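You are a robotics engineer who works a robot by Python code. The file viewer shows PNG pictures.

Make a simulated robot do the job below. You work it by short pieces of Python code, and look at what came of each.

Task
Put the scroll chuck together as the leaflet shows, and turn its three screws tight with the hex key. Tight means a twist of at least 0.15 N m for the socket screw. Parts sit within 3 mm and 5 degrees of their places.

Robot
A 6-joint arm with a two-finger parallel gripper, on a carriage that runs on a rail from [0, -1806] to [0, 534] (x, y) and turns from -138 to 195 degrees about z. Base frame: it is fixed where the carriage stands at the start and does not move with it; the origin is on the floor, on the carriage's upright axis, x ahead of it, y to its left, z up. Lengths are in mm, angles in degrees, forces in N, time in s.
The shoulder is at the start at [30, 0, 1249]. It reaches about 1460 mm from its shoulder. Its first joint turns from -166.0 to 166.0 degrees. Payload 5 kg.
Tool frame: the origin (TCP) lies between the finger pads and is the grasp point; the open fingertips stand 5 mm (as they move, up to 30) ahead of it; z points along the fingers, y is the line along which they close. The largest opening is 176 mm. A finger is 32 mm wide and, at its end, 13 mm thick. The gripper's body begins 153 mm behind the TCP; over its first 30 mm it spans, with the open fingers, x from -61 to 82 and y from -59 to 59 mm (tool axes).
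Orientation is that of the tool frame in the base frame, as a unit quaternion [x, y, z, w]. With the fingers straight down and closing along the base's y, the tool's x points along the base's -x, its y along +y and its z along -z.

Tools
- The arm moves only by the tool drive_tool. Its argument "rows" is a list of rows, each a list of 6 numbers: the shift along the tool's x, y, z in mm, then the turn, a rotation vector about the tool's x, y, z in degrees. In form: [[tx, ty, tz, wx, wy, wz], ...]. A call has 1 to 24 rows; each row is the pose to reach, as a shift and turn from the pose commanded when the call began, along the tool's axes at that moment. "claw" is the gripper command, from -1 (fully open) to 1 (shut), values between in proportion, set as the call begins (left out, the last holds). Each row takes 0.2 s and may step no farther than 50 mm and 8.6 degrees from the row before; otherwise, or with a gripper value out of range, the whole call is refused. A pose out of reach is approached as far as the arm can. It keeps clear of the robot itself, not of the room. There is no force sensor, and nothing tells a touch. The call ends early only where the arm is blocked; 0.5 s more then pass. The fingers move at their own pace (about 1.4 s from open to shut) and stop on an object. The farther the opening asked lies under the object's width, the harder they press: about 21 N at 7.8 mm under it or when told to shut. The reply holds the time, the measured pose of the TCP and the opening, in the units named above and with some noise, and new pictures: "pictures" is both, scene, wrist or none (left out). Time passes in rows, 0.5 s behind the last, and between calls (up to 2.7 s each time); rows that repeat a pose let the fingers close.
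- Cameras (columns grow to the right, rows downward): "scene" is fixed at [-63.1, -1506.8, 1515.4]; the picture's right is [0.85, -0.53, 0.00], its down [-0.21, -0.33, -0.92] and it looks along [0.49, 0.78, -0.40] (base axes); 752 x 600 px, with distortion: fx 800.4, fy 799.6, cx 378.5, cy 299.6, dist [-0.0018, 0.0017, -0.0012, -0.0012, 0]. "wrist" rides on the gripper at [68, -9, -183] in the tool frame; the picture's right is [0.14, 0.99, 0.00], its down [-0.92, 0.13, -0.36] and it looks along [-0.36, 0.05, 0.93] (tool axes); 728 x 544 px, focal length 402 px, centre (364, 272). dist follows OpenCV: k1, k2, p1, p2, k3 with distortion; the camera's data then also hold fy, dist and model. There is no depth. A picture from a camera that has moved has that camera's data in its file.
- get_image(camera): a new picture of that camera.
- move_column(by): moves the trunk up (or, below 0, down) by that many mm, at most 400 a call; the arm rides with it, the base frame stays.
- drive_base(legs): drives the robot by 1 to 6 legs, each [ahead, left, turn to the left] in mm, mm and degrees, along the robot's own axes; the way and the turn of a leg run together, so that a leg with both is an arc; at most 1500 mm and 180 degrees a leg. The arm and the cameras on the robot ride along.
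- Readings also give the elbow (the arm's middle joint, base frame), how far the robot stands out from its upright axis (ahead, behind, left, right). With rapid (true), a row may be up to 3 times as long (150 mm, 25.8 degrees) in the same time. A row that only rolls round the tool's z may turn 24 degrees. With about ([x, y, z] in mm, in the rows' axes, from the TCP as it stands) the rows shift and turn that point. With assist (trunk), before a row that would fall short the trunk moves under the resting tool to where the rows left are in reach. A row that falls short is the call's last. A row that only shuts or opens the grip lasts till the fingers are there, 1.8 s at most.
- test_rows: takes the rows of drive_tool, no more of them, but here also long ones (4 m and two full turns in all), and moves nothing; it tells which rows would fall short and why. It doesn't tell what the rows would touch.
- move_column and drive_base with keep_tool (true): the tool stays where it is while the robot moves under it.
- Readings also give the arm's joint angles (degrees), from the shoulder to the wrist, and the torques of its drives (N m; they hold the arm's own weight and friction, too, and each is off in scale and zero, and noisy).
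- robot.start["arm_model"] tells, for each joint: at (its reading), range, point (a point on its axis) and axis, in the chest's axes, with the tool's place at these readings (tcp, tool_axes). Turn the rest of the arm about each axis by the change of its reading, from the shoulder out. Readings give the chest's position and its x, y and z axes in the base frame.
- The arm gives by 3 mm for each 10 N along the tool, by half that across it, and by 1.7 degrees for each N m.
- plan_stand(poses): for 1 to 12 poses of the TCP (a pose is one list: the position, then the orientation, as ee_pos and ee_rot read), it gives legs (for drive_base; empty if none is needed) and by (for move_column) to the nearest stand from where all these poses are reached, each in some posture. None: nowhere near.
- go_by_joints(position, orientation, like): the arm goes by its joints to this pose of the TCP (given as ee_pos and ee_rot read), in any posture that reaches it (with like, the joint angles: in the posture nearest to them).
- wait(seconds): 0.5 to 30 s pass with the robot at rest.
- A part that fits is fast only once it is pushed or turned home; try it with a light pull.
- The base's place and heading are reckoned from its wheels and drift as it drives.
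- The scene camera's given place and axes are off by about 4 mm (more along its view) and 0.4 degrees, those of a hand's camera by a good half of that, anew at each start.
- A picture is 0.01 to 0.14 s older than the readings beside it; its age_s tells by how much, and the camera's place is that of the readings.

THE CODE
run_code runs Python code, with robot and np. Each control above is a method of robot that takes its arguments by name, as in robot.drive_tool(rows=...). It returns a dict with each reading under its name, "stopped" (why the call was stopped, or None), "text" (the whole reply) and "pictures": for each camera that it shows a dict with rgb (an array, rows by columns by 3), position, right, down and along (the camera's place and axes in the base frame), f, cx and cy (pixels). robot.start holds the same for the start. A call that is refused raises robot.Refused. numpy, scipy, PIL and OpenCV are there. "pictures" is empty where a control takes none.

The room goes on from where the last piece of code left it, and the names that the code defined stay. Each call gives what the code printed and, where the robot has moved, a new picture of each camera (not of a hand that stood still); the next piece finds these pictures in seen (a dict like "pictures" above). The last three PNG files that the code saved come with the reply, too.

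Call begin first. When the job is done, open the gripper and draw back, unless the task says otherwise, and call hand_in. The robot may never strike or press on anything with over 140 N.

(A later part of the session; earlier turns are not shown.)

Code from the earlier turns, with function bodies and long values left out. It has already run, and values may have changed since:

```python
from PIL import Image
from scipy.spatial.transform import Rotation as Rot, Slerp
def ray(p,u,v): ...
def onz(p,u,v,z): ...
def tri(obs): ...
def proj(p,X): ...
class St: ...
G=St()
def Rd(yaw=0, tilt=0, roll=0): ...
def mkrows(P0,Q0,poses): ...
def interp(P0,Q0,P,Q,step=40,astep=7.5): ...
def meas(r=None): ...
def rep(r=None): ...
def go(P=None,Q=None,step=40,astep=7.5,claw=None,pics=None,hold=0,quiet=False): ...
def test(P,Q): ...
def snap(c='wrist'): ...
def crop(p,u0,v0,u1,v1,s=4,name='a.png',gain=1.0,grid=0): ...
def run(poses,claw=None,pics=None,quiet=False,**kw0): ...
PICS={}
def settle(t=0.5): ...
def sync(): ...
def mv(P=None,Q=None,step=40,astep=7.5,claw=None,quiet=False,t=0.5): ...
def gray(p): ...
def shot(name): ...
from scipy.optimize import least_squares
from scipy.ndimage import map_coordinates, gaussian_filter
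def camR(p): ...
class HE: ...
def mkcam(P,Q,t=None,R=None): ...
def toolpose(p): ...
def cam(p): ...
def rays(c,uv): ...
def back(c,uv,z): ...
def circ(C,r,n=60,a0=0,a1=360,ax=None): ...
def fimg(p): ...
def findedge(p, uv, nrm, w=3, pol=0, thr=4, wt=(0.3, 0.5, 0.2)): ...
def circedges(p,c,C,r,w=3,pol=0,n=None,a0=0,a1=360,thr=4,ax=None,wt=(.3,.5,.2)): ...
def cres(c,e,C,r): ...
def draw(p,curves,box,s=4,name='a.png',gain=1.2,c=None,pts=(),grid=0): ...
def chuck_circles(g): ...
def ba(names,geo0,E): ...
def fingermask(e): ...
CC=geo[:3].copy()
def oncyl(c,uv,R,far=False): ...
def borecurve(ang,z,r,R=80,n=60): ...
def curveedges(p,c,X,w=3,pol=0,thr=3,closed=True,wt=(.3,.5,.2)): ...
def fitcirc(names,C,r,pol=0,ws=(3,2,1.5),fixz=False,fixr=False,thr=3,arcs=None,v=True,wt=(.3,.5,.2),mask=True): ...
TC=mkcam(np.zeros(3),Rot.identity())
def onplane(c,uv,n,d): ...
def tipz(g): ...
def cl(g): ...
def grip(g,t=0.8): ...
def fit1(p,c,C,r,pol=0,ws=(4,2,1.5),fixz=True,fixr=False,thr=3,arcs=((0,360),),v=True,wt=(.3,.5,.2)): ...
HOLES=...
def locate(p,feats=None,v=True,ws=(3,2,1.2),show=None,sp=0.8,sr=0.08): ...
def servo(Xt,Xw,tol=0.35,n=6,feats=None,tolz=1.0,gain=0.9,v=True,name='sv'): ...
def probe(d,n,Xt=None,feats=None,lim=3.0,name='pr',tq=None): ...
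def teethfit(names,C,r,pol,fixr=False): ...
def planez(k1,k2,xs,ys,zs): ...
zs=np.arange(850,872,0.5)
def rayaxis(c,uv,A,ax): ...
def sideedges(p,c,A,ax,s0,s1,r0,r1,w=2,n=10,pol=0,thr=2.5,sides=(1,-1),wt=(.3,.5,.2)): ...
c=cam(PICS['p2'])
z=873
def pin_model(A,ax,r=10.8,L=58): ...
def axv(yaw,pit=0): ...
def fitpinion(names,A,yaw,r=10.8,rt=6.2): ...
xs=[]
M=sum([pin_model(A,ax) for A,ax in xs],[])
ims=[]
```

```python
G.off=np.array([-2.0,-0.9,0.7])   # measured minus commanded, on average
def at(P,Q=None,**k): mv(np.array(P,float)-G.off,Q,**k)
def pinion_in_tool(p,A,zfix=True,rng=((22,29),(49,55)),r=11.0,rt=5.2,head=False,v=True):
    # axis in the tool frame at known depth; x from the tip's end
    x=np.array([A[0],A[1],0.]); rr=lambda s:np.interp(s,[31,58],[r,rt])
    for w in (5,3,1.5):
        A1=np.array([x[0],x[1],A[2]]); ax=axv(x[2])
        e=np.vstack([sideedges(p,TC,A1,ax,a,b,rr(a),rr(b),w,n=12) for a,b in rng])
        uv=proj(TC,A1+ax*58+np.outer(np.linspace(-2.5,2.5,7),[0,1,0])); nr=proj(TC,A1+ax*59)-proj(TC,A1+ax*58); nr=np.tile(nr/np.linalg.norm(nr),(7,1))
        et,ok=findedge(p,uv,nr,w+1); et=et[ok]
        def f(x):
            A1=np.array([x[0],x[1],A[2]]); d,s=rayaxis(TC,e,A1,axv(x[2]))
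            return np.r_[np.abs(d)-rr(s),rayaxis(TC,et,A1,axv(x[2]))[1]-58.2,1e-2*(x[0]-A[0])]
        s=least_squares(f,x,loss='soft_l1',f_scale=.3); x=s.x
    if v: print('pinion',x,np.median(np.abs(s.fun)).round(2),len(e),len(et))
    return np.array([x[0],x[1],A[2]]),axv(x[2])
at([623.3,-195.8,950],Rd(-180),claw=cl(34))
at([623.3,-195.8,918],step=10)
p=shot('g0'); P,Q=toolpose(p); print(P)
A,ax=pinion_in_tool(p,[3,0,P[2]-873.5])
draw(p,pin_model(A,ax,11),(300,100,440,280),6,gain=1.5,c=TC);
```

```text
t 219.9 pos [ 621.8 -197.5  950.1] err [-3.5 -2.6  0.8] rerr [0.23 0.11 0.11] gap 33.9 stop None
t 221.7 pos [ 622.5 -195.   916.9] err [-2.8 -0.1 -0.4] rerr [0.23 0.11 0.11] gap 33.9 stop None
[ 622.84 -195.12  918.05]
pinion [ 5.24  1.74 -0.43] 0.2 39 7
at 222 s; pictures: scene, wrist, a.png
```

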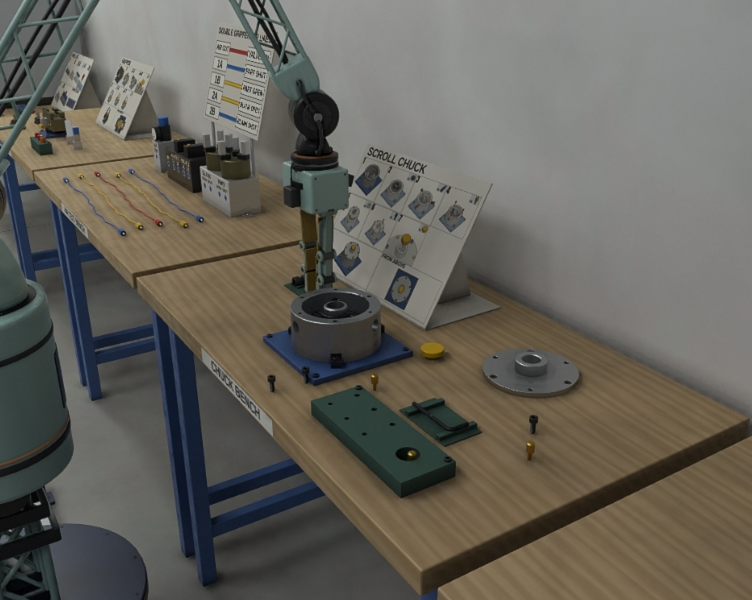

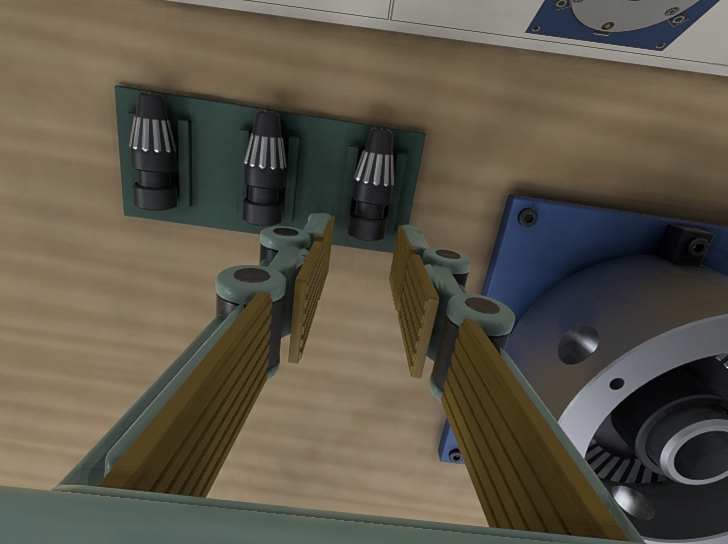

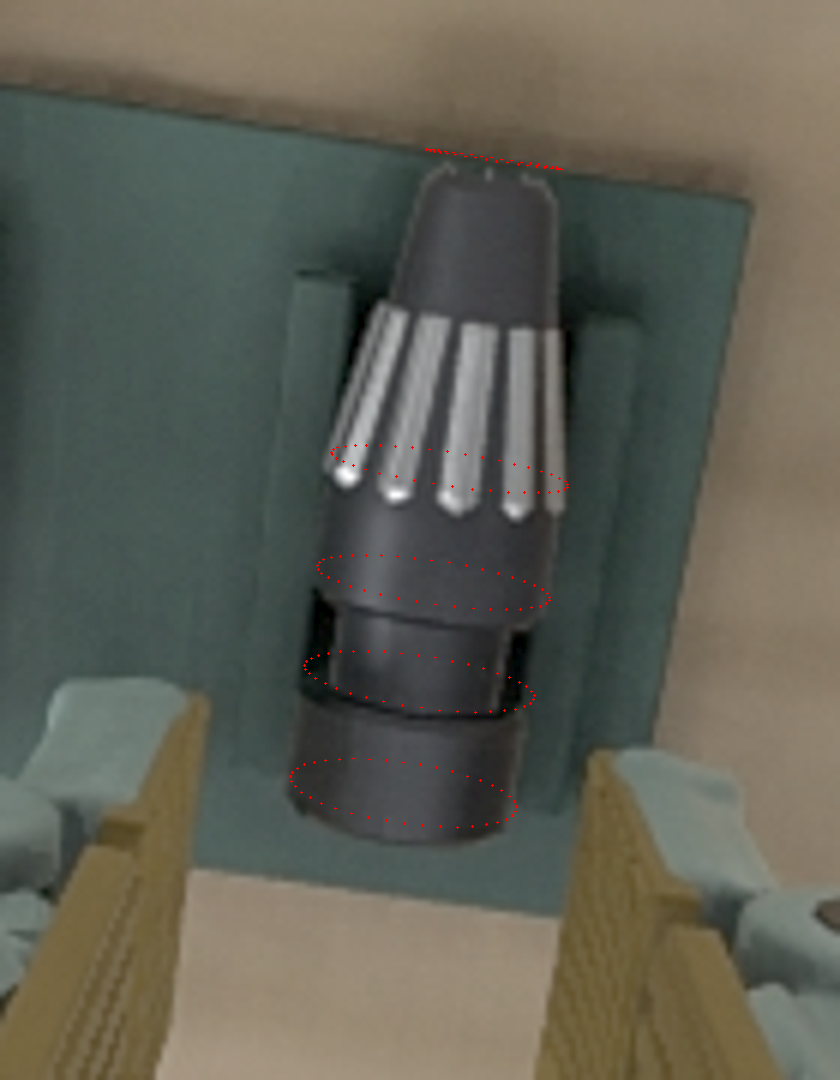

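```python
mv(G.P+[0.3,-1.6,-21.5],step=6)
p=shot('g1'); print(toolpose(p)[0],G.last['joint torques'])
grip(10,1.0)
p=shot('g2'); zt=toolpose(p)[0][2]; print(toolpose(p)[0],G.last['joint torques'])
mv(G.P+[0,0,30],step=6)
p=shot('g3')
A=np.array([3,0,zt-873.5])
Image.fromarray(np.hstack([draw(PICS[k],pin_model(A,axv(0),11),(320,100,420,280),5,None,gain=1.5,c=TC) for k in('g1','g2','g3')])).save('a.png')
```

```text
t 223.3 pos [ 624.3 -196.9  896.5] err [-1.3 -0.4  0.7] rerr [0.23 0.11 0.11] gap 34.3 stop None
[ 623.69 -197.18  896.41] [-0.57, -52.65, 2.01, -14.38, 0.41, 0.04, -0.49]
gap 32.6
[ 623.65 -196.61  896.4 ] [1.37, -53.6, 2.48, -15.17, 0.19, 0.69, -0.43]
t 227.1 pos [ 624.3 -198.2  927.5] err [-1.3 -1.7  1.7] rerr [-0.    0.11  0.11] gap 21.6 stop None
at 227 s; pictures: scene, wrist, a.png
```

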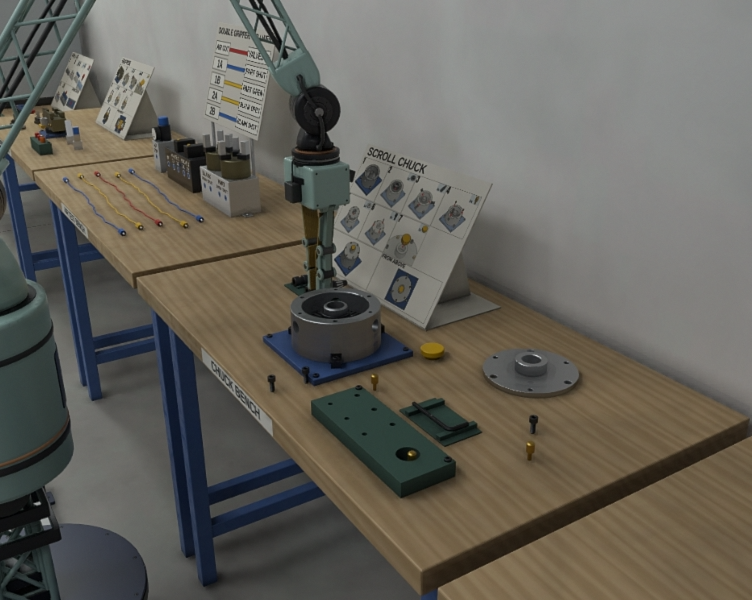

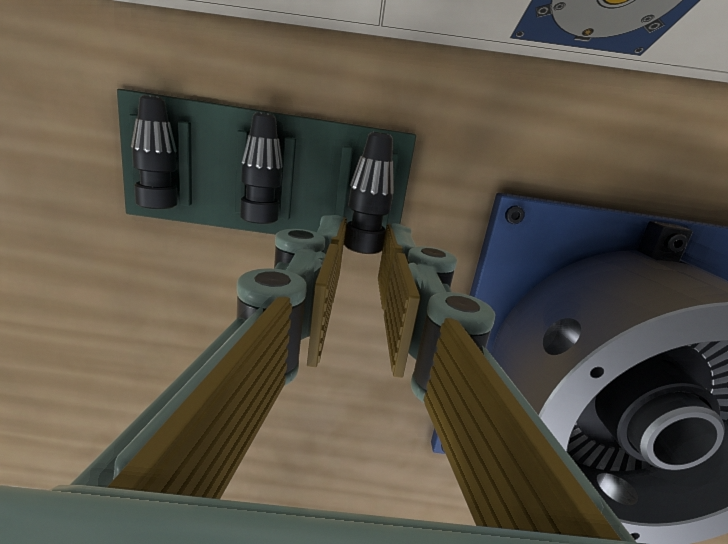

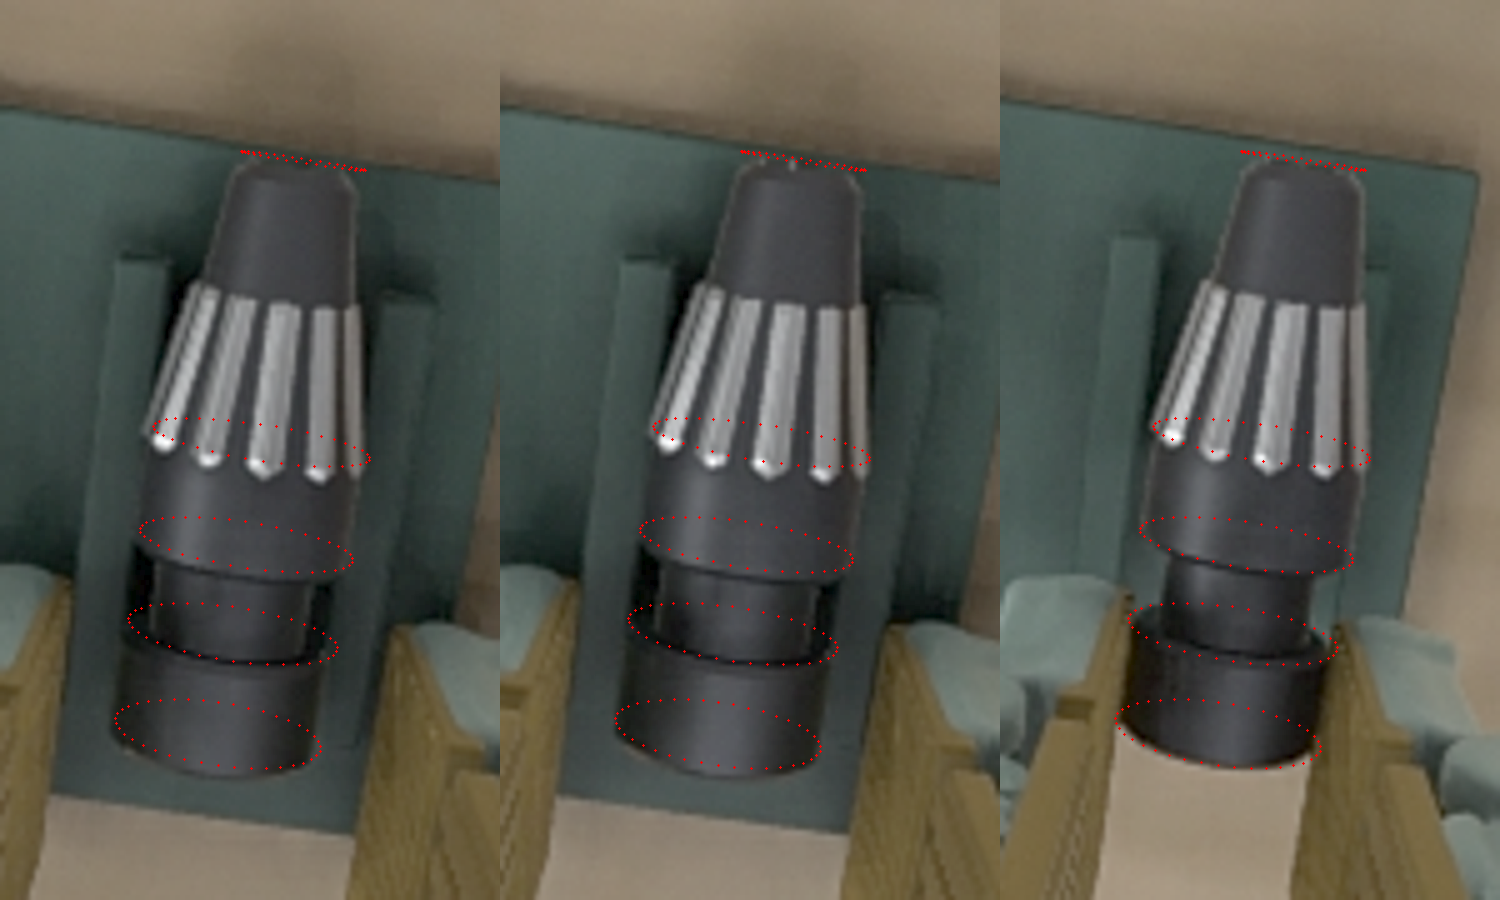

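```python
def pinsurf(A,ax,rngs=((1,10),(12,19.5),(21.5,57)),half=55):
    X=[]
    e1=np.cross(ax,[0,0,1.]); e1/=np.linalg.norm(e1); e2=np.cross(e1,ax)
    for s in np.arange(0,58,0.5):
        r=8.3 if 11<s<20.5 else np.interp(s,[31,58],[11,5.2])
        for a in np.radians(np.arange(-half,half+1,3.)): X.append(A+ax*s+r*(np.sin(a)*e1-np.cos(a)*e2))
    return np.array(X)
def samp(p,uv,sig=0.0):
    g=fimg(p).mean(-1)
    if sig: g=gaussian_filter(g,sig)
    return map_coordinates(g,[uv[:,1],uv[:,0]],order=3,mode='nearest')
def align(pa,pb,X,ctr,free=(0,1,2,3,4,5)):
    ga=fimg(pa).mean(-1); gb=fimg(pb).mean(-1)
    hp=lambda g:gaussian_filter(g,0.5)-gaussian_filter(g,3)
    from scipy.interpolate import RectBivariateSpline as RB
    A_=RB(np.arange(544),np.arange(728),hp(ga)); B_=RB(np.arange(544),np.arange(728),hp(gb))
    uv=proj(TC,X); va=A_.ev(uv[:,1],uv[:,0])
    def f(y):
        x=np.zeros(6); x[list(free)]=y
        uv=proj(TC,Rot.from_rotvec(x[3:],degrees=True).apply(X-ctr)+ctr+x[:3]); return B_.ev(uv[:,1],uv[:,0])-va
    s=least_squares(f,np.zeros(len(free)),loss='soft_l1',f_scale=3,diff_step=None); return s.x,np.std(s.fun)
A0=np.array([2.5,-0.1,zt-873.5]); print(A0)
X=pinsurf(A0,axv(0))
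print(align(PICS['g1'],PICS['g2'],X,A0+[6,0,0],(0,1,2,3,5)))
print(align(PICS['g2'],PICS['g3'],X,A0+[6,0,0],(0,1,2,3,5)))
print(align(PICS['g2'],PICS['g3'],X,A0+[6,0,0],(1,2,3,4,5)))
print(align(PICS['g2'],PICS['g3'],X,A0+[6,0,0]))
```

```text
[ 2.5 -0.1 22.9]
(array([ 0.01,  0.54,  0.13, -0.09, -0.05]), np.float64(1.3584349992082345))
(array([-0.11,  0.3 ,  3.95, -1.54,  0.32]), np.float64(3.790646569428928))
(array([ 0.35,  5.15, -1.49,  1.5 ,  0.26]), np.float64(3.5234219807437905))
(array([ 0.53,  0.39,  5.83, -1.41,  4.11,  0.16]), np.float64(3.2554854848107384))
at 227 s; pictures: none, as the robot has not moved
```

```python
def st(tag=''):
    p=shot('st'); P,Q=toolpose(p); print(tag,'P',P,'d',P-G.P,'tq',np.array(G.last['joint torques'])[[0,1,3,4,5,6]],'gap',G.last['finger_gap']); return p
zc=G.P[2]-30
mv([G.P[0],G.P[1],zc+8],step=6,quiet=True); st()
for dz in (6,4.5,3.5):
    mv([G.P[0],G.P[1],zc+dz],quiet=True); st(dz)
grip(28); st()
pa=shot('g4')
print(align(PICS['g2'],pa,X,A0+[6,0,0],(0,1,2,3,5)))
for dz in (2.5,1.5,0.5,-0.5):
    mv([G.P[0],G.P[1],zc+dz],quiet=True); p=st(dz); print('    ',align(PICS['g2'],p,X,A0+[6,0,0],(0,1,2,3,5)))
```

```text
P [ 623.83 -197.67  905.48] d [-1.77 -1.17  1.68] tq [ -1.17 -53.76 -14.79   0.39  -0.04  -0.48] gap 21.6
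6 P [ 624.08 -197.91  903.19] d [-1.52 -1.41  1.39] tq [  0.09 -54.46 -14.81   0.39   0.09  -0.49] gap 21.6
4.5 P [ 623.74 -196.85  900.55] d [-1.86 -0.35  0.25] tq [ -0.59 -54.52 -14.62   0.3    0.05  -0.31] gap 21.6
3.5 P [ 623.76 -197.01  900.79] d [-1.84 -0.51  1.49] tq [ -0.86 -53.49 -13.84   0.4    0.12  -0.44] gap 21.6
gap 28.1
 P [ 623.76 -197.02  900.79] d [-1.84 -0.52  1.49] tq [ -0.87 -53.7  -14.52   0.37   0.11  -0.42] gap 28.1
(array([-0.06,  0.25,  4.22, -2.42, -0.28]), np.float64(2.0779443237002355))
2.5 P [ 623.56 -198.09  899.1 ] d [-2.04 -1.59  0.8 ] tq [  0.18 -53.47 -14.82   0.31   0.36  -0.33] gap 28.1
     (array([-0.07,  0.27,  3.04, -2.65, -0.32]), np.float64(2.2703060946819007))
1.5 P [ 623.55 -196.66  898.94] d [-2.05 -0.16  1.64] tq [ -0.87 -53.27 -14.94   0.35   0.19  -0.43] gap 28.1
     (array([-0.02,  0.23,  2.18, -2.47, -0.28]), np.float64(2.2237185039124943))
0.5 P [ 623.52 -196.58  898.66] d [-2.08 -0.08  2.36] tq [  0.55 -52.38 -14.23   0.5    0.37  -0.37] gap 28.1
     (array([-0.06,  0.25,  1.84, -2.46, -0.25]), np.float64(2.3636705837039815))
-0.5 P [ 623.06 -197.51  898.25] d [-2.54 -1.01  2.95] tq [  2.4  -51.29 -13.22   0.29   0.68  -0.41] gap 28.7
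     (array([-0.05, -0.02,  2.02, -2.51, -0.36]), np.float64(2.2981294767961176))
at 236 s; pictures: scene, wrist
```

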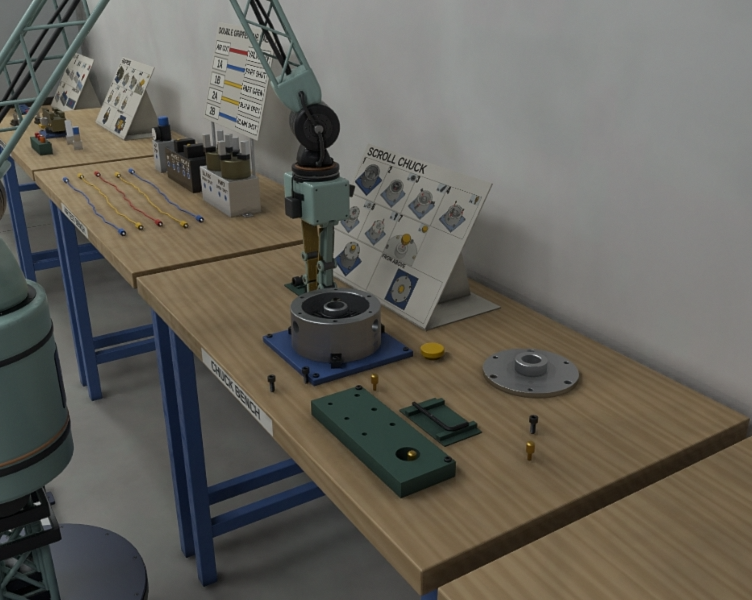

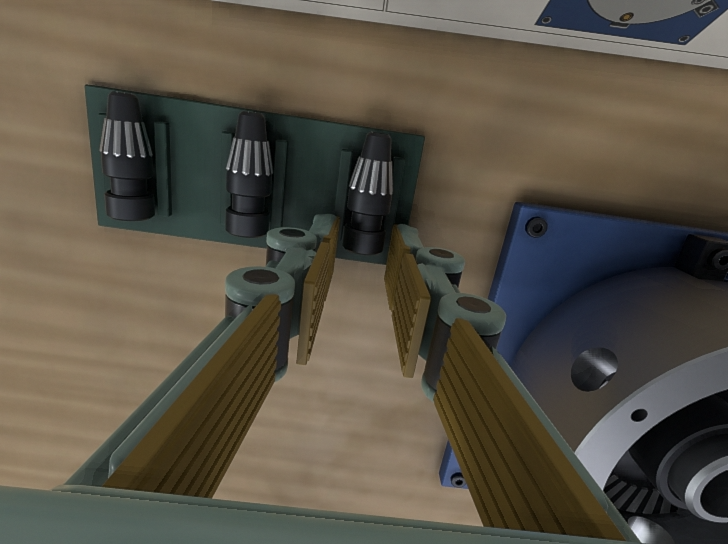

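```python
mv([G.P[0],G.P[1],zc+1.8],quiet=True); p=st(); print(align(PICS['g2'],p,X,A0+[6,0,0],(0,1,2,3,5)))
ZGP=G.P[2]
grip(10,1.0); p=shot('g5'); print(align(PICS['g2'],p,X,A0+[6,0,0],(0,1,2,3,5)))
mv(G.P+[0,0,30],step=6)
p=shot('g6'); print(align(PICS['g2'],p,X,A0+[6,0,0],(0,1,2,3,5))); print(align(PICS['g5'],p,X,A0+[6,0,0]))
```

```text
P [ 623.5  -197.25  898.44] d [-2.1  -0.75  0.84] tq [ -0.89 -52.92 -14.9    0.33   0.04  -0.32] gap 28.1
(array([ 0.11, -0.3 ,  1.77, -1.96, -0.2 ]), np.float64(2.067268199239015))
gap 21.6
(array([ 0.13,  0.28,  1.88, -2.27, -0.59]), np.float64(2.3263407284283084))
t 240.6 pos [ 623.8 -198.6  929. ] err [-1.8 -2.1  1.4] rerr [-0.    0.11 -0.  ] gap 21.6 stop None
(array([ 0.17,  0.37,  1.86, -2.52, -0.67]), np.float64(3.679187435498428))
(array([ 0.2 ,  0.04, -0.04, -0.18,  0.85, -0.05]), np.float64(3.7263872322966596))
at 241 s; pictures: scene, wrist
```

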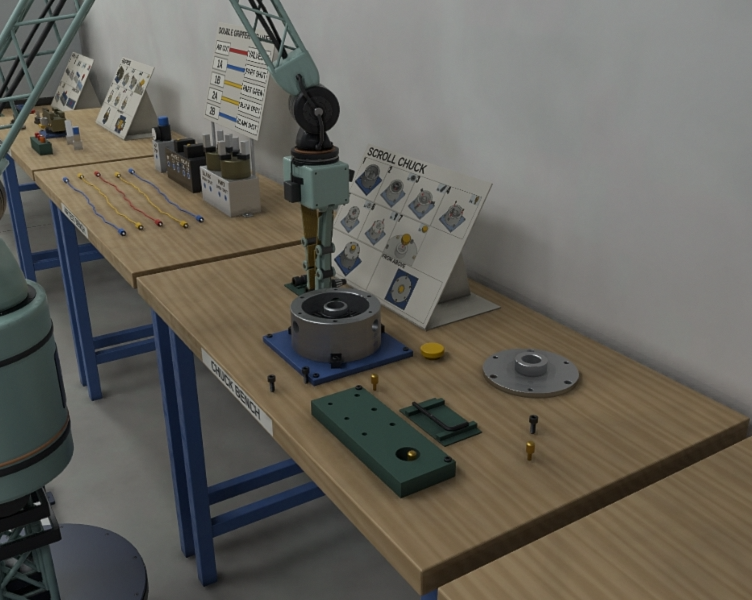

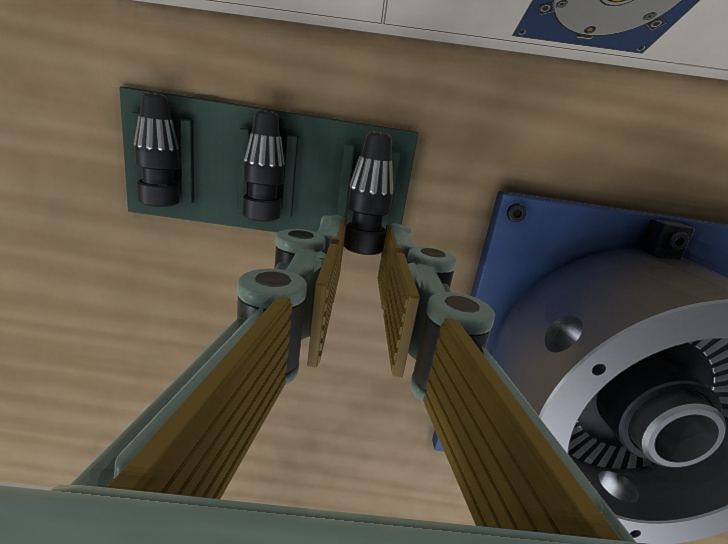

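```python
ZB=925.15
def bore_frame(ang):
    er=np.array([np.cos(np.radians(ang)),np.sin(np.radians(ang)),0]); return er,np.array([CC[0],CC[1],ZB])
Ap=np.array([2.7,0.1,24.8])
er,Cb=bore_frame(180)
at([600,-200,1020]); at([408,-376,1010],quiet=True); at([408,-376,951],step=15)
servo(Ap+[31,0,0],Cb+er*(80+10+27),tol=0.4,tolz=0.4)
p=PICS['sv']; A,ax=pinion_in_tool(p,Ap)
draw(p,[p['Pf']+p['Qf'].apply(M) for M in pin_model(A,ax,11)]+[circ(C,r) for C,r,*_ in HOLES]+[borecurve(180,ZB,11.3)],(300,60,440,280),5,gain=1.5);
```

```text
t 242.2 pos [ 598.  -201.  1019.2] err [-4.  -1.9 -0.1] rerr [-0.    0.11 -0.  ] gap 21.6 stop None
t 246.4 pos [ 409.  -375.7  951.3] err [-1.  -0.6  1. ] rerr [-0.    0.11 -0.  ] gap 21.6 stop None
servo 0 err [ 0.35 -0.42 -1.72] rerr [-0.    0.11  0.08] cmd [ 410.  -375.1  950.3]
servo 1 err [-0.59  0.18 -0.39] rerr [0.02 0.06 0.07] cmd [ 410.32 -375.48  948.75]
locate: nothing seen
servo 2 err [ 0.38 -0.3  -0.18] rerr [-0.    0.11  0.02] cmd [ 409.79 -375.32  948.39]
servo 3 err [1.06 0.47 0.94] rerr [0.03 0.11 0.09] cmd [ 410.13 -375.59  948.39]
servo 4 err [-0.49  0.21  0.14] rerr [-0.02  0.1   0.06] cmd [ 411.08 -375.17  949.24]
servo 5 err [-0.54  0.21 -0.41] rerr [-0.03  0.09  0.08] cmd [ 410.64 -374.98  949.24]
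pinion [ 2.21 -0.02 -0.28] 0.08 48 7
at 251 s; pictures: scene, wrist, a.png
```

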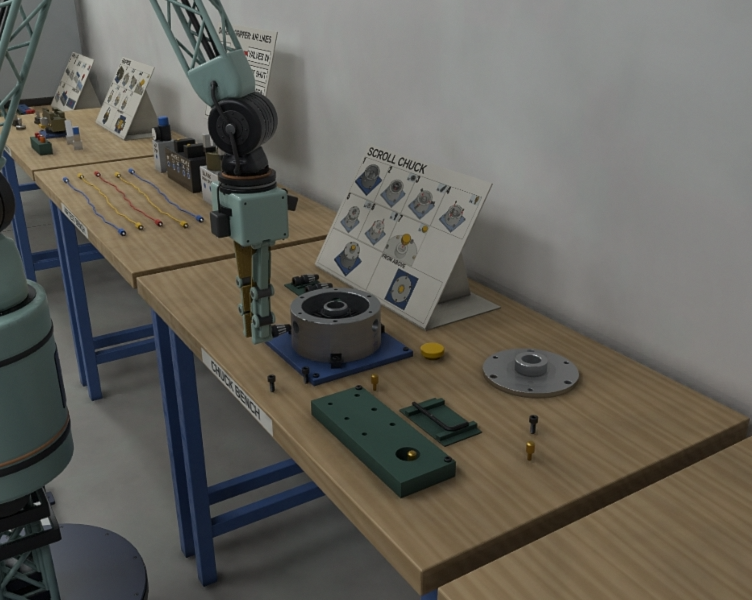

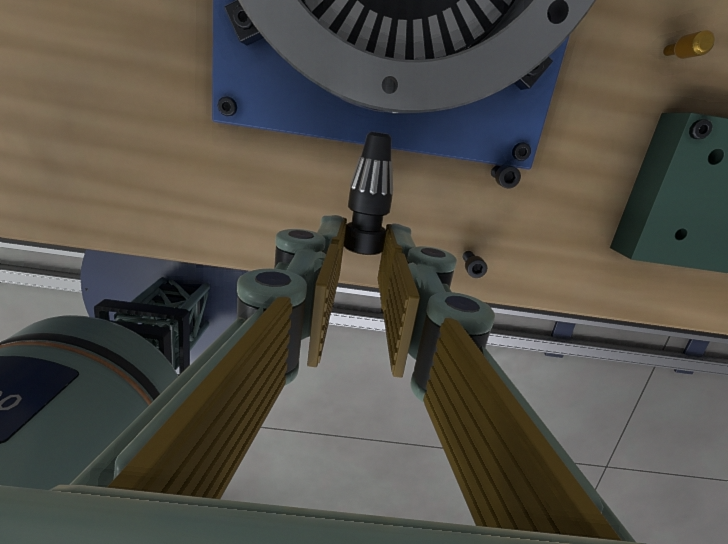

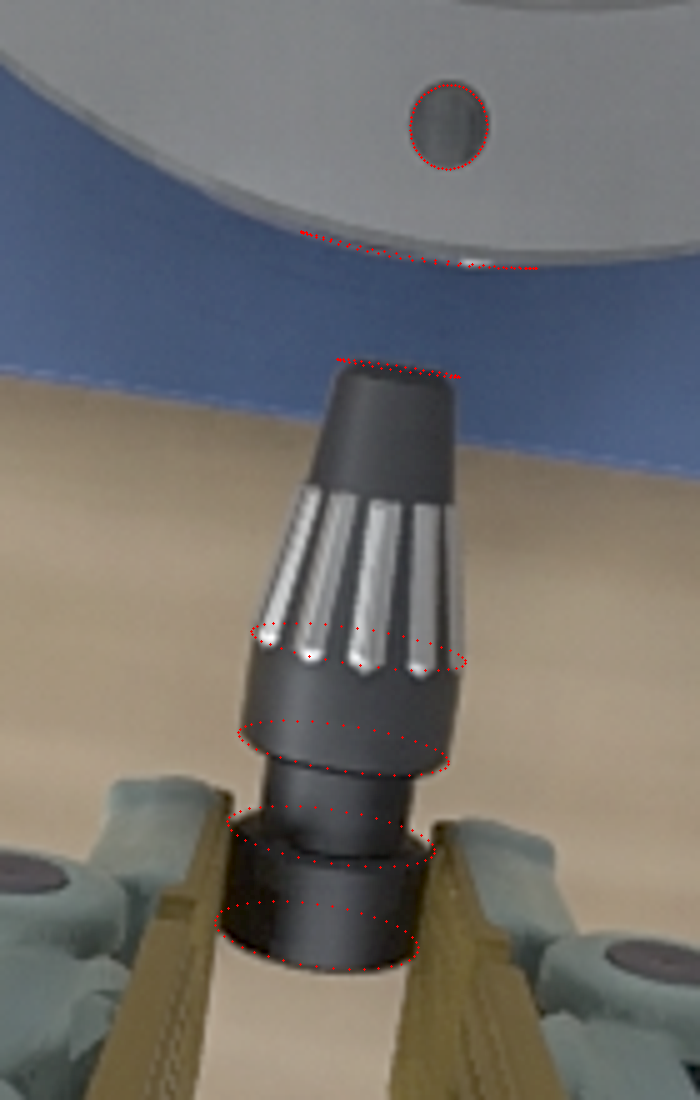

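```python
Ap=A.copy()
mv(G.P-er*26,step=6)
servo(Ap+[31,0,0],Cb+er*(80+11),tol=0.35,tolz=0.35,n=5,gain=0.7)
probe(-er*3.5,6,Ap,lim=2.0)
```

```text
t 252.8 pos [ 434.5 -375.   950.2] err [-2.14 -0.02  0.96] rerr [-0.    0.11 -0.  ] gap 21.6 stop None
servo 0 err [ 0.39  0.47 -0.36] rerr [-0.03  0.05  0.06] cmd [ 436.64 -374.98  949.24]
servo 1 err [ 0.57 -0.25  0.19] rerr [0.04 0.12 0.07] cmd [ 436.92 -374.65  948.98]
servo 2 err [ 0.55 -0.27  0.18] rerr [0.04 0.12 0.08] cmd [ 437.32 -374.82  948.98]
servo 3 err [ 0.56 -0.25  0.2 ] rerr [0.04 0.12 0.08] cmd [ 437.71 -375.01  948.98]
servo 4 err [-0.3   0.3   0.59] rerr [-0.02  0.11  0.08] cmd [ 438.1  -375.19  948.98]
0 X [ 441.9  -376.14  924.34] lag 1.87 rerr [-0.04  0.08  0.06] tq [ -0.29 -47.5  -15.82   0.28   0.08  -0.35] 21.6
1 X [ 445.6  -376.04  924.62] lag 1.67 rerr [-0.01  0.08  0.06] tq [ -0.72 -46.03 -15.79   0.41   0.17  -0.45] 21.6
2 X [ 448.17 -376.1   924.4 ] lag 2.51 rerr [0.01 0.28 0.09] tq [ -1.06 -47.17 -15.51   0.51  -0.46  -0.51] 21.6
3 X [ 452.09 -376.45  924.13] lag 2.1 rerr [-0.03  0.27  0.12] tq [ -0.69 -49.27 -15.78   0.3    0.17  -0.4 ] 21.6
4 X [ 456.11 -376.36  924.24] lag 1.58 rerr [-0.    0.26  0.07] tq [ -0.96 -49.01 -15.32   0.43   0.17  -0.56] 21.6
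5 X [ 459.36 -376.14  924.24] lag 1.83 rerr [-0.01  0.26  0.1 ] tq [  0.25 -48.58 -14.93   0.6    0.19  -0.49] 21.6
at 264 s; pictures: scene, wrist
```

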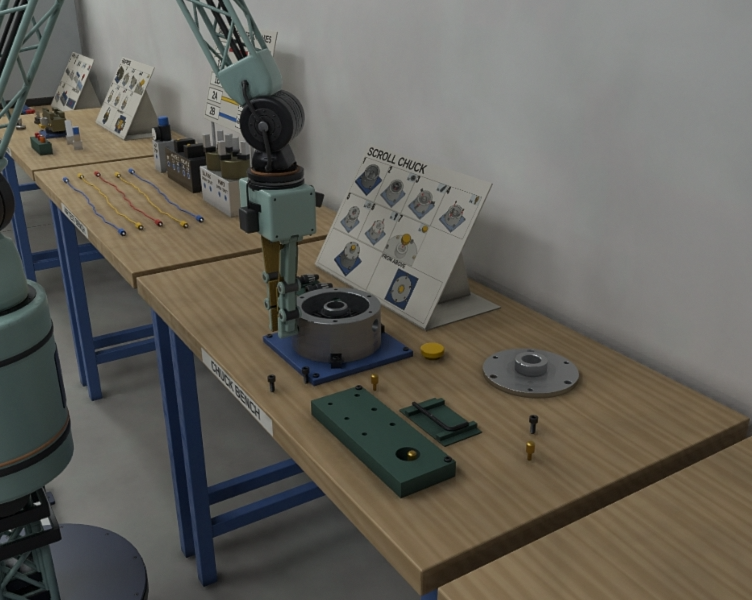

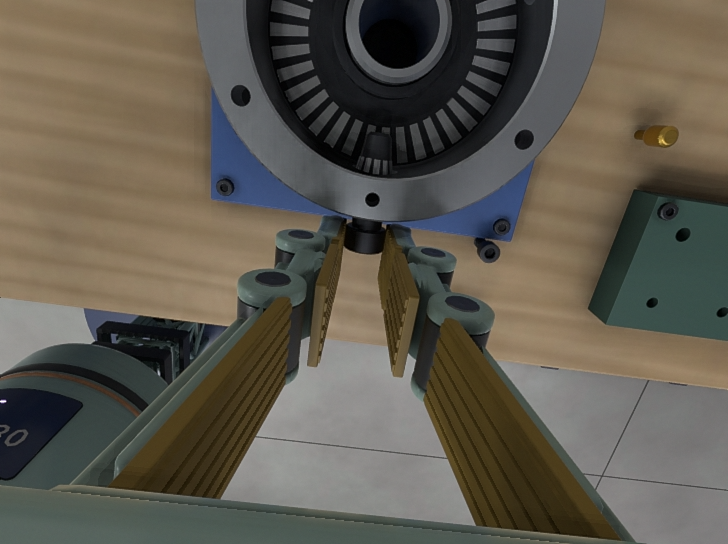

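```python
probe(-er*2.7,2,Ap,lim=2.0)
grip(30)
mv(G.P+er*20,step=5); p=shot('h0'); locate(p)
grip(0)
mv(G.P+[0,0,-2.5],quiet=True)
p=shot('h1'); P,Q=locate(p)
print('edge radial',(P+Q.apply([16,0,22])-Cb)@er)
crop(p,280,60,470,290,5,gain=1.6);
```

```text
0 X [ 461.64 -376.35  924.19] lag 2.26 rerr [0.02 0.24 0.13] tq [ -0.74 -48.97 -15.59   0.26  -0.11  -0.38] 21.6
1 X [ 464.5  -376.4   924.15] lag 2.09 rerr [-0.    0.26  0.13] tq [ -0.02 -49.42 -15.61   0.49  -0.21  -0.48] 21.6
gap 29.7
t 269.2 pos [ 443.9 -376.   946.7] err [-0.6  -0.81 -2.28] rerr [-0.    0.34  0.11] gap 29.7 stop None
loc [ 443.09 -376.12  948.74] d [ 0.2  -0.35  0.65 -0.02 -0.01  0.01] sd [0.03 0.06 0.16] n 3 mad 0.2 vs cmd [-1.41 -0.93 -0.25] [0.02 0.25 0.11]
gap 0.4
loc [ 443.11 -376.14  946.73] d [ 0.47 -0.32  0.64  0.01 -0.01  0.01] sd [0.03 0.05 0.16] n 3 mad 0.22 vs cmd [-1.39 -0.95  0.25] [-0.08  0.24  0.15]
edge radial 100.67705056534533
at 272 s; pictures: scene, wrist, a.png
```

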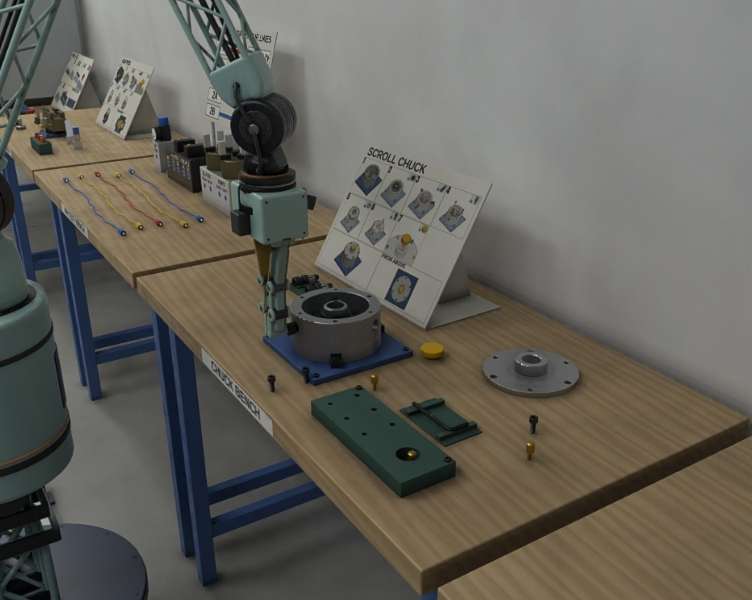

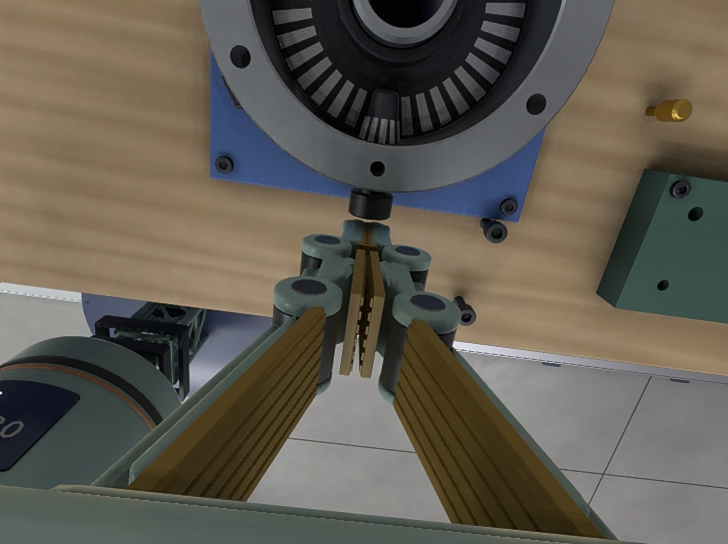

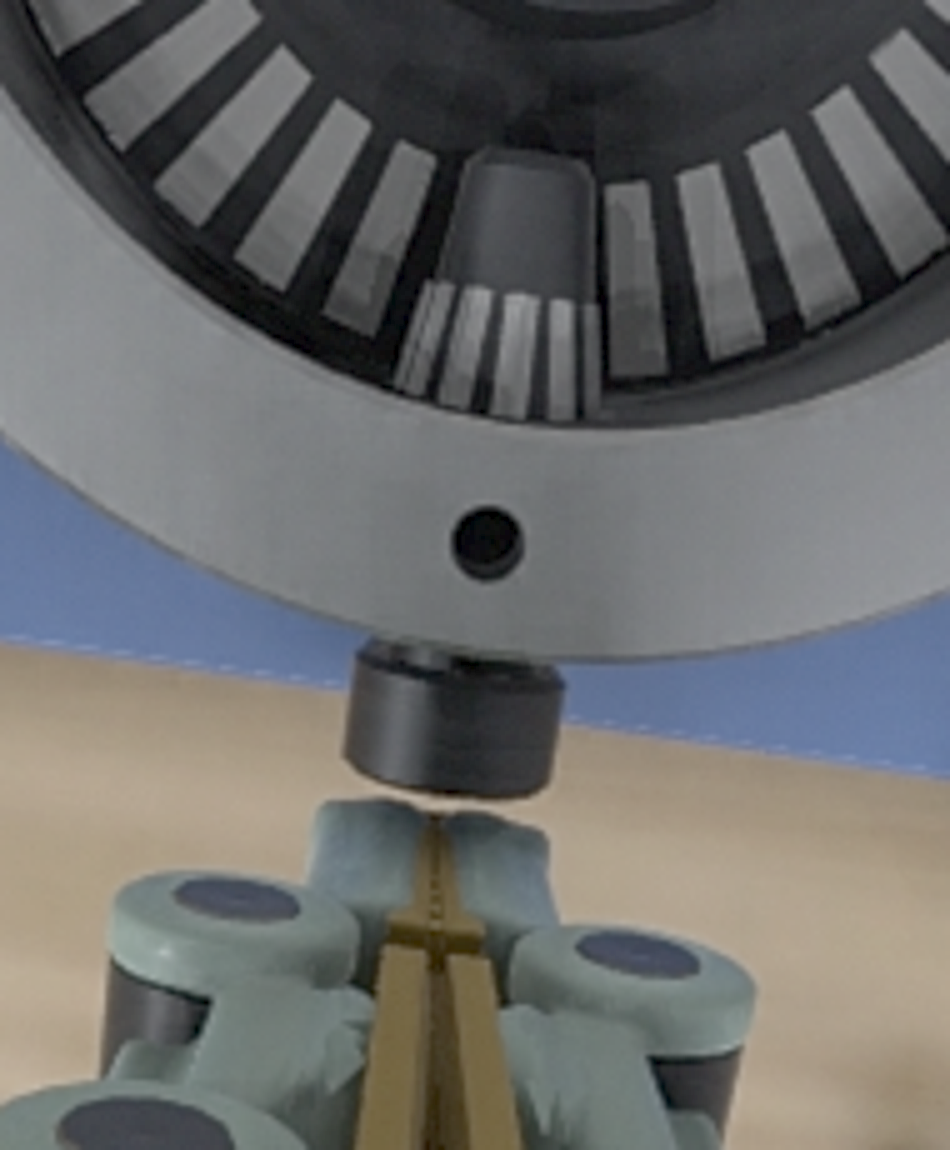

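```python
Xe=np.array([16,0,22.])
mv(G.P-er*4+[0,0.4,0],step=2,quiet=True)
probe(-er*2,8,Xe,lim=1.6)
p=PICS['pr']
print('edge radial',(p['Pf']+p['Qf'].apply(Xe)-Cb)@er)
A=Cb+er*85
draw(p,pin_model(A,-er,11),(280,60,470,290),5,gain=1.8);
```

```text
0 X [ 464.16 -375.68  925.22] lag 2.24 rerr [-0.01  0.25  0.15] tq [  1.12 -46.69 -15.55   0.39   0.09  -0.44] 0.4
1 X [ 466.38 -375.86  925.14] lag 2.04 rerr [0.01 0.21 0.12] tq [ -0.23 -48.29 -15.21   0.39   0.11  -0.37] 0.4
2 X [ 468.11 -375.82  925.3 ] lag 2.3 rerr [0.04 0.23 0.12] tq [ -0.19 -46.5  -15.07   0.41   0.09  -0.59] 0.4
3 X [ 470.31 -376.11  925.32] lag 2.1 rerr [0.   0.24 0.15] tq [ -0.6  -46.83 -14.8    0.45   0.15  -0.38] 0.4
4 X [ 471.66 -375.81  925.32] lag 2.74 rerr [-0.02  0.25  0.13] tq [ -0.22 -47.84 -15.21   0.44   0.05  -0.42] 0.4
5 X [ 473.89 -376.04  925.37] lag 2.52 rerr [0.04 0.24 0.13] tq [ -0.04 -47.48 -14.28   0.27   0.05  -0.44] 0.4
6 X [ 474.55 -375.37  925.44] lag 3.79 rerr [0.03 0.4  0.09] tq [ -3.59 -47.04 -17.04   0.75  -1.55  -0.47] 0.4
contact
edge radial 85.13777171805816
at 281 s; pictures: scene, wrist, a.png
```

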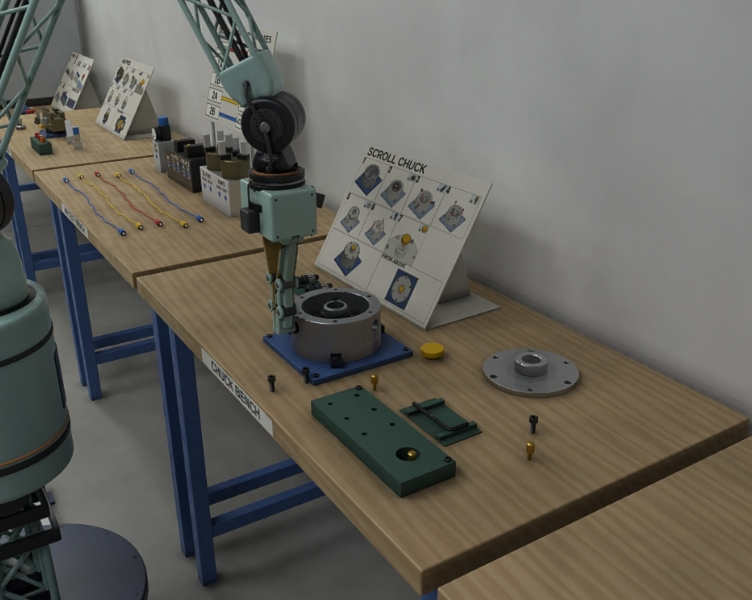

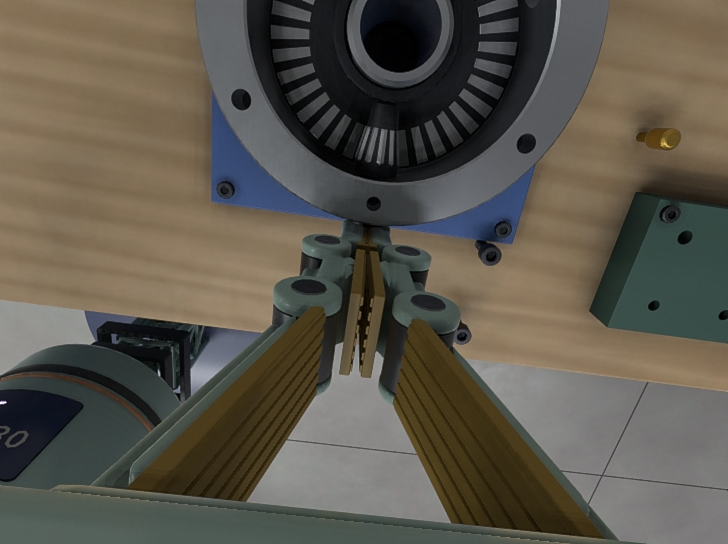

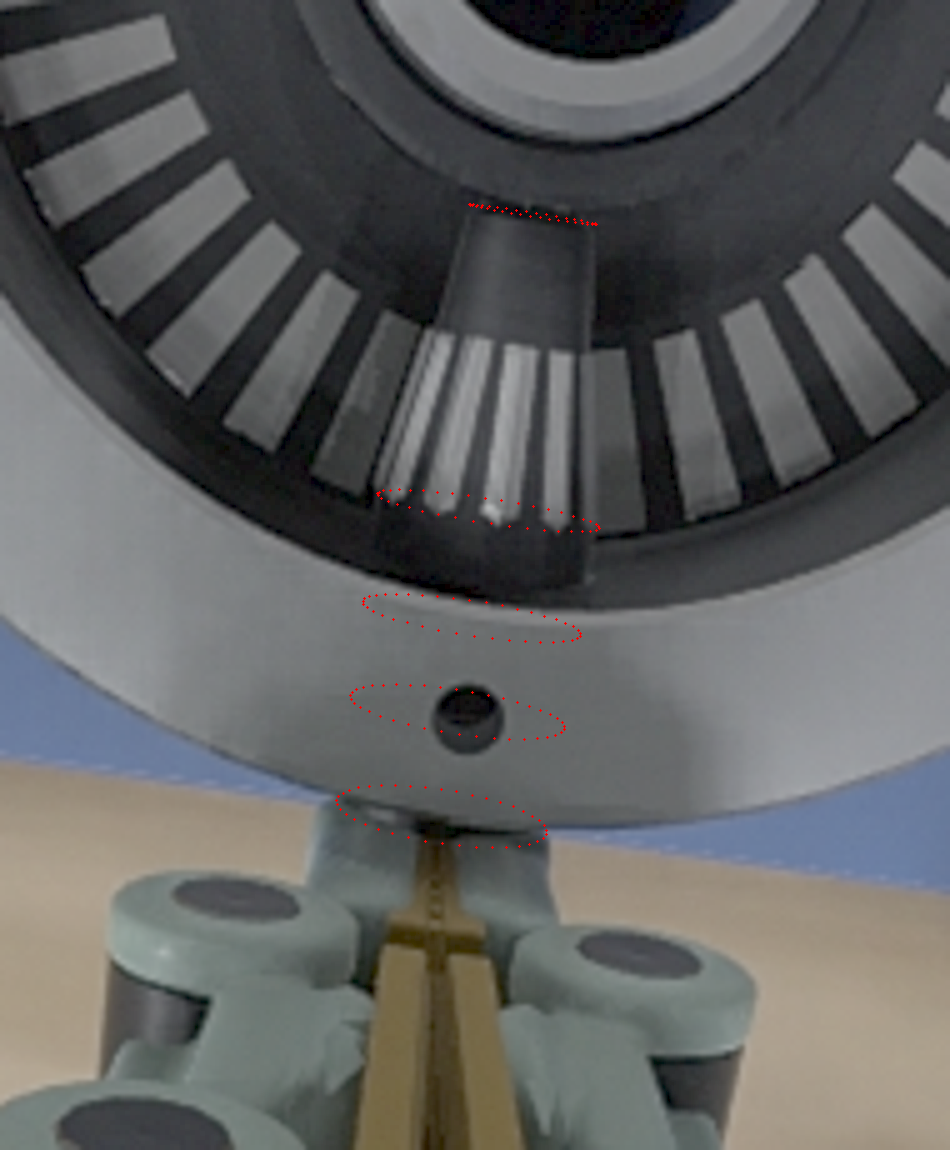

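```python
G.yaw=-180
def turn(yaw,P=None,quiet=True,astep=8.4):
    # goes to a fingers-down yaw by the stated way round
    P=G.P.copy() if P is None else np.array(P,float)-G.off
    pure=np.linalg.norm(P-G.P)<1e-6
    n=int(max(1,np.ceil(abs(yaw-G.yaw)/(20 if pure else astep)),np.ceil(np.linalg.norm(P-G.P)/40)))
    run([(G.P+(P-G.P)*i/n,Rd(G.yaw+(yaw-G.yaw)*i/n)) for i in range(1,n+1)],quiet=True); G.yaw=yaw; settle()
    if not quiet: rep()
mv(G.P+er*15,step=5,quiet=True); mv(G.P+[0,0,70],claw=cl(29),quiet=True)
def pick_pinion(y):
    turn(-180,[623.5,y,1020]); at([623.5,y,918],step=20,quiet=True)
    p=shot('g0'); P,Q=toolpose(p)
    A,ax=pinion_in_tool(p,[2.7,0,P[2]-873.5])
    mv(G.P+[0,-A[1],0],quiet=True)
    mv([G.P[0],G.P[1],ZGP+6],step=6,quiet=True)
    p=st(); A,ax=pinion_in_tool(p,[2.7,0,toolpose(p)[0][2]-873.5])
    mv([G.P[0],G.P[1]-A[1]*0.8,ZGP],step=3,quiet=True)
    p=st(); PICS['g1b']=p
    return p
p=pick_pinion(-135.9)
A,ax=pinion_in_tool(p,[2.7,0,24.8])
Image.fromarray(np.hstack([draw(PICS[k],pin_model(Ap,axv(0),11),(320,100,420,280),5,None,gain=1.5,c=TC) for k in('g5','g1b')])).save('a.png')
```

```text
pinion [ 4.99 -1.15  1.17] 0.18 43 7
 P [ 623.76 -135.67  904.64] d [-1.74 -1.82  1.04] tq [ -0.5  -52.2  -14.19   0.39  -0.07  -0.43] gap 28.7
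pinion [ 4.58 -0.3   1.34] 0.22 41 7
 P [ 624.51 -133.85  899.2 ] d [-0.99 -0.23  1.6 ] tq [ -0.24 -51.72 -13.76   0.3    0.13  -0.32] gap 28.7
pinion [ 3.94  1.89 -0.12] 0.14 40 7
at 292 s; pictures: scene, wrist, a.png
```

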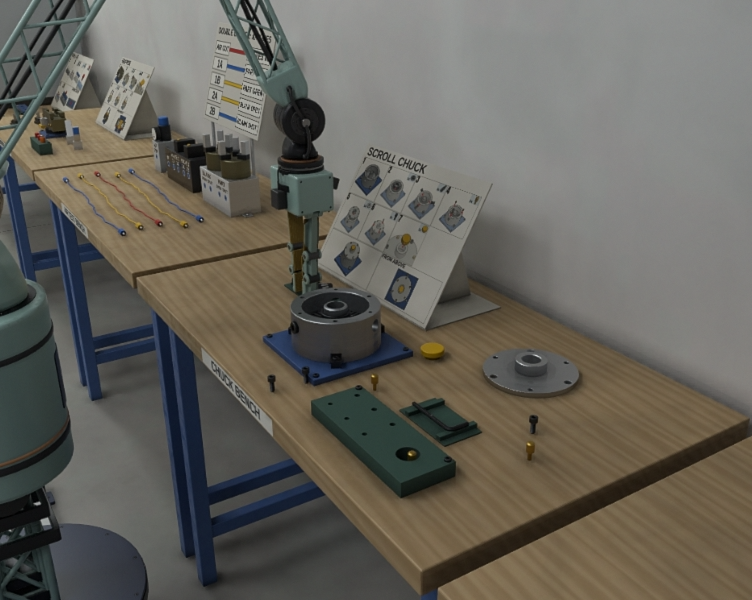

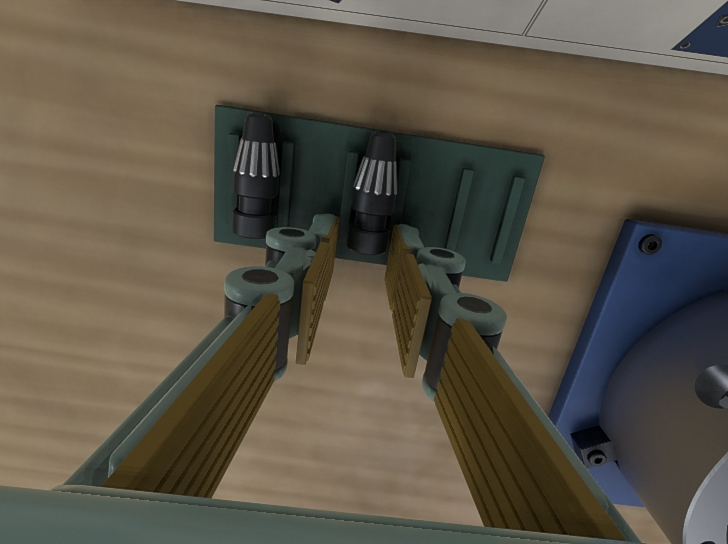

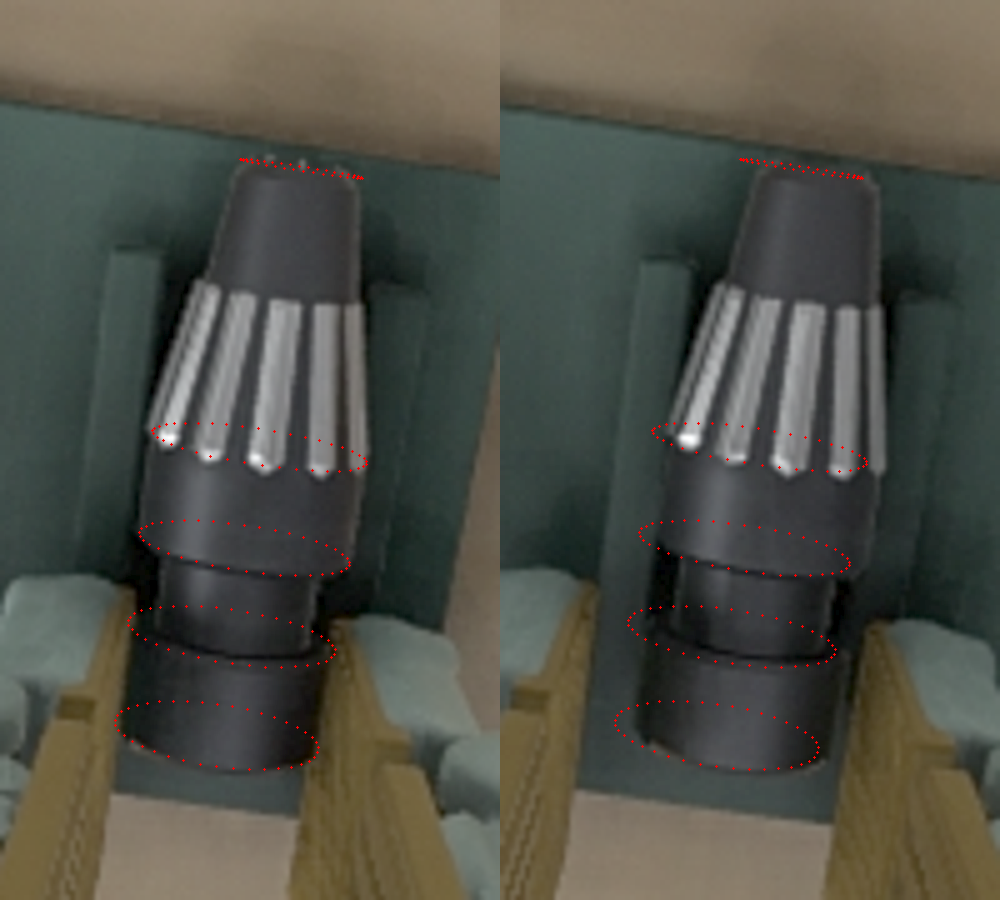

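```python
X5=pinsurf(Ap,axv(0))
mv(G.P+[0,-1.7,0],quiet=True); p=st(); print(align(PICS['g5'],p,X5,Ap+[6,0,0],(0,1,2,3,5)))
grip(10,1.0); p=shot('g7'); x,_=align(PICS['g5'],p,X5,Ap+[6,0,0],(0,1,2,3,5)); print(x,_)
mv(G.P+[0,0,30],step=6)
p=shot('g8'); print(align(PICS['g7'],p,X5,Ap+[6,0,0])); x2,_=align(PICS['g6'],p,X5,Ap+[6,0,0],(0,1,2,3,5)); print(x2,_)
```

```text
P [ 624.08 -137.51  898.34] d [-1.42 -2.2   0.74] tq [ -0.48 -52.89 -13.5    0.23   0.14  -0.19] gap 28.7
(array([ 0.14, -0.67,  0.84,  2.45,  0.6 ]), np.float64(1.9561485032453891))
gap 21.6
[ 0.39 -0.15  0.9   2.   -0.27] 1.6143444445826907
t 296.6 pos [ 623.4 -135.3  928.9] err [-2.1   0.01  1.3 ] rerr [-0.    0.23  0.11] gap 21.6 stop None
(array([ 0.23,  0.05, -0.11, -0.2 ,  0.91, -0.09]), np.float64(3.40555696188999))
[ 0.41 -0.14  0.68  1.85 -0.28] 2.1671145661742863
at 297 s; pictures: scene, wrist
```

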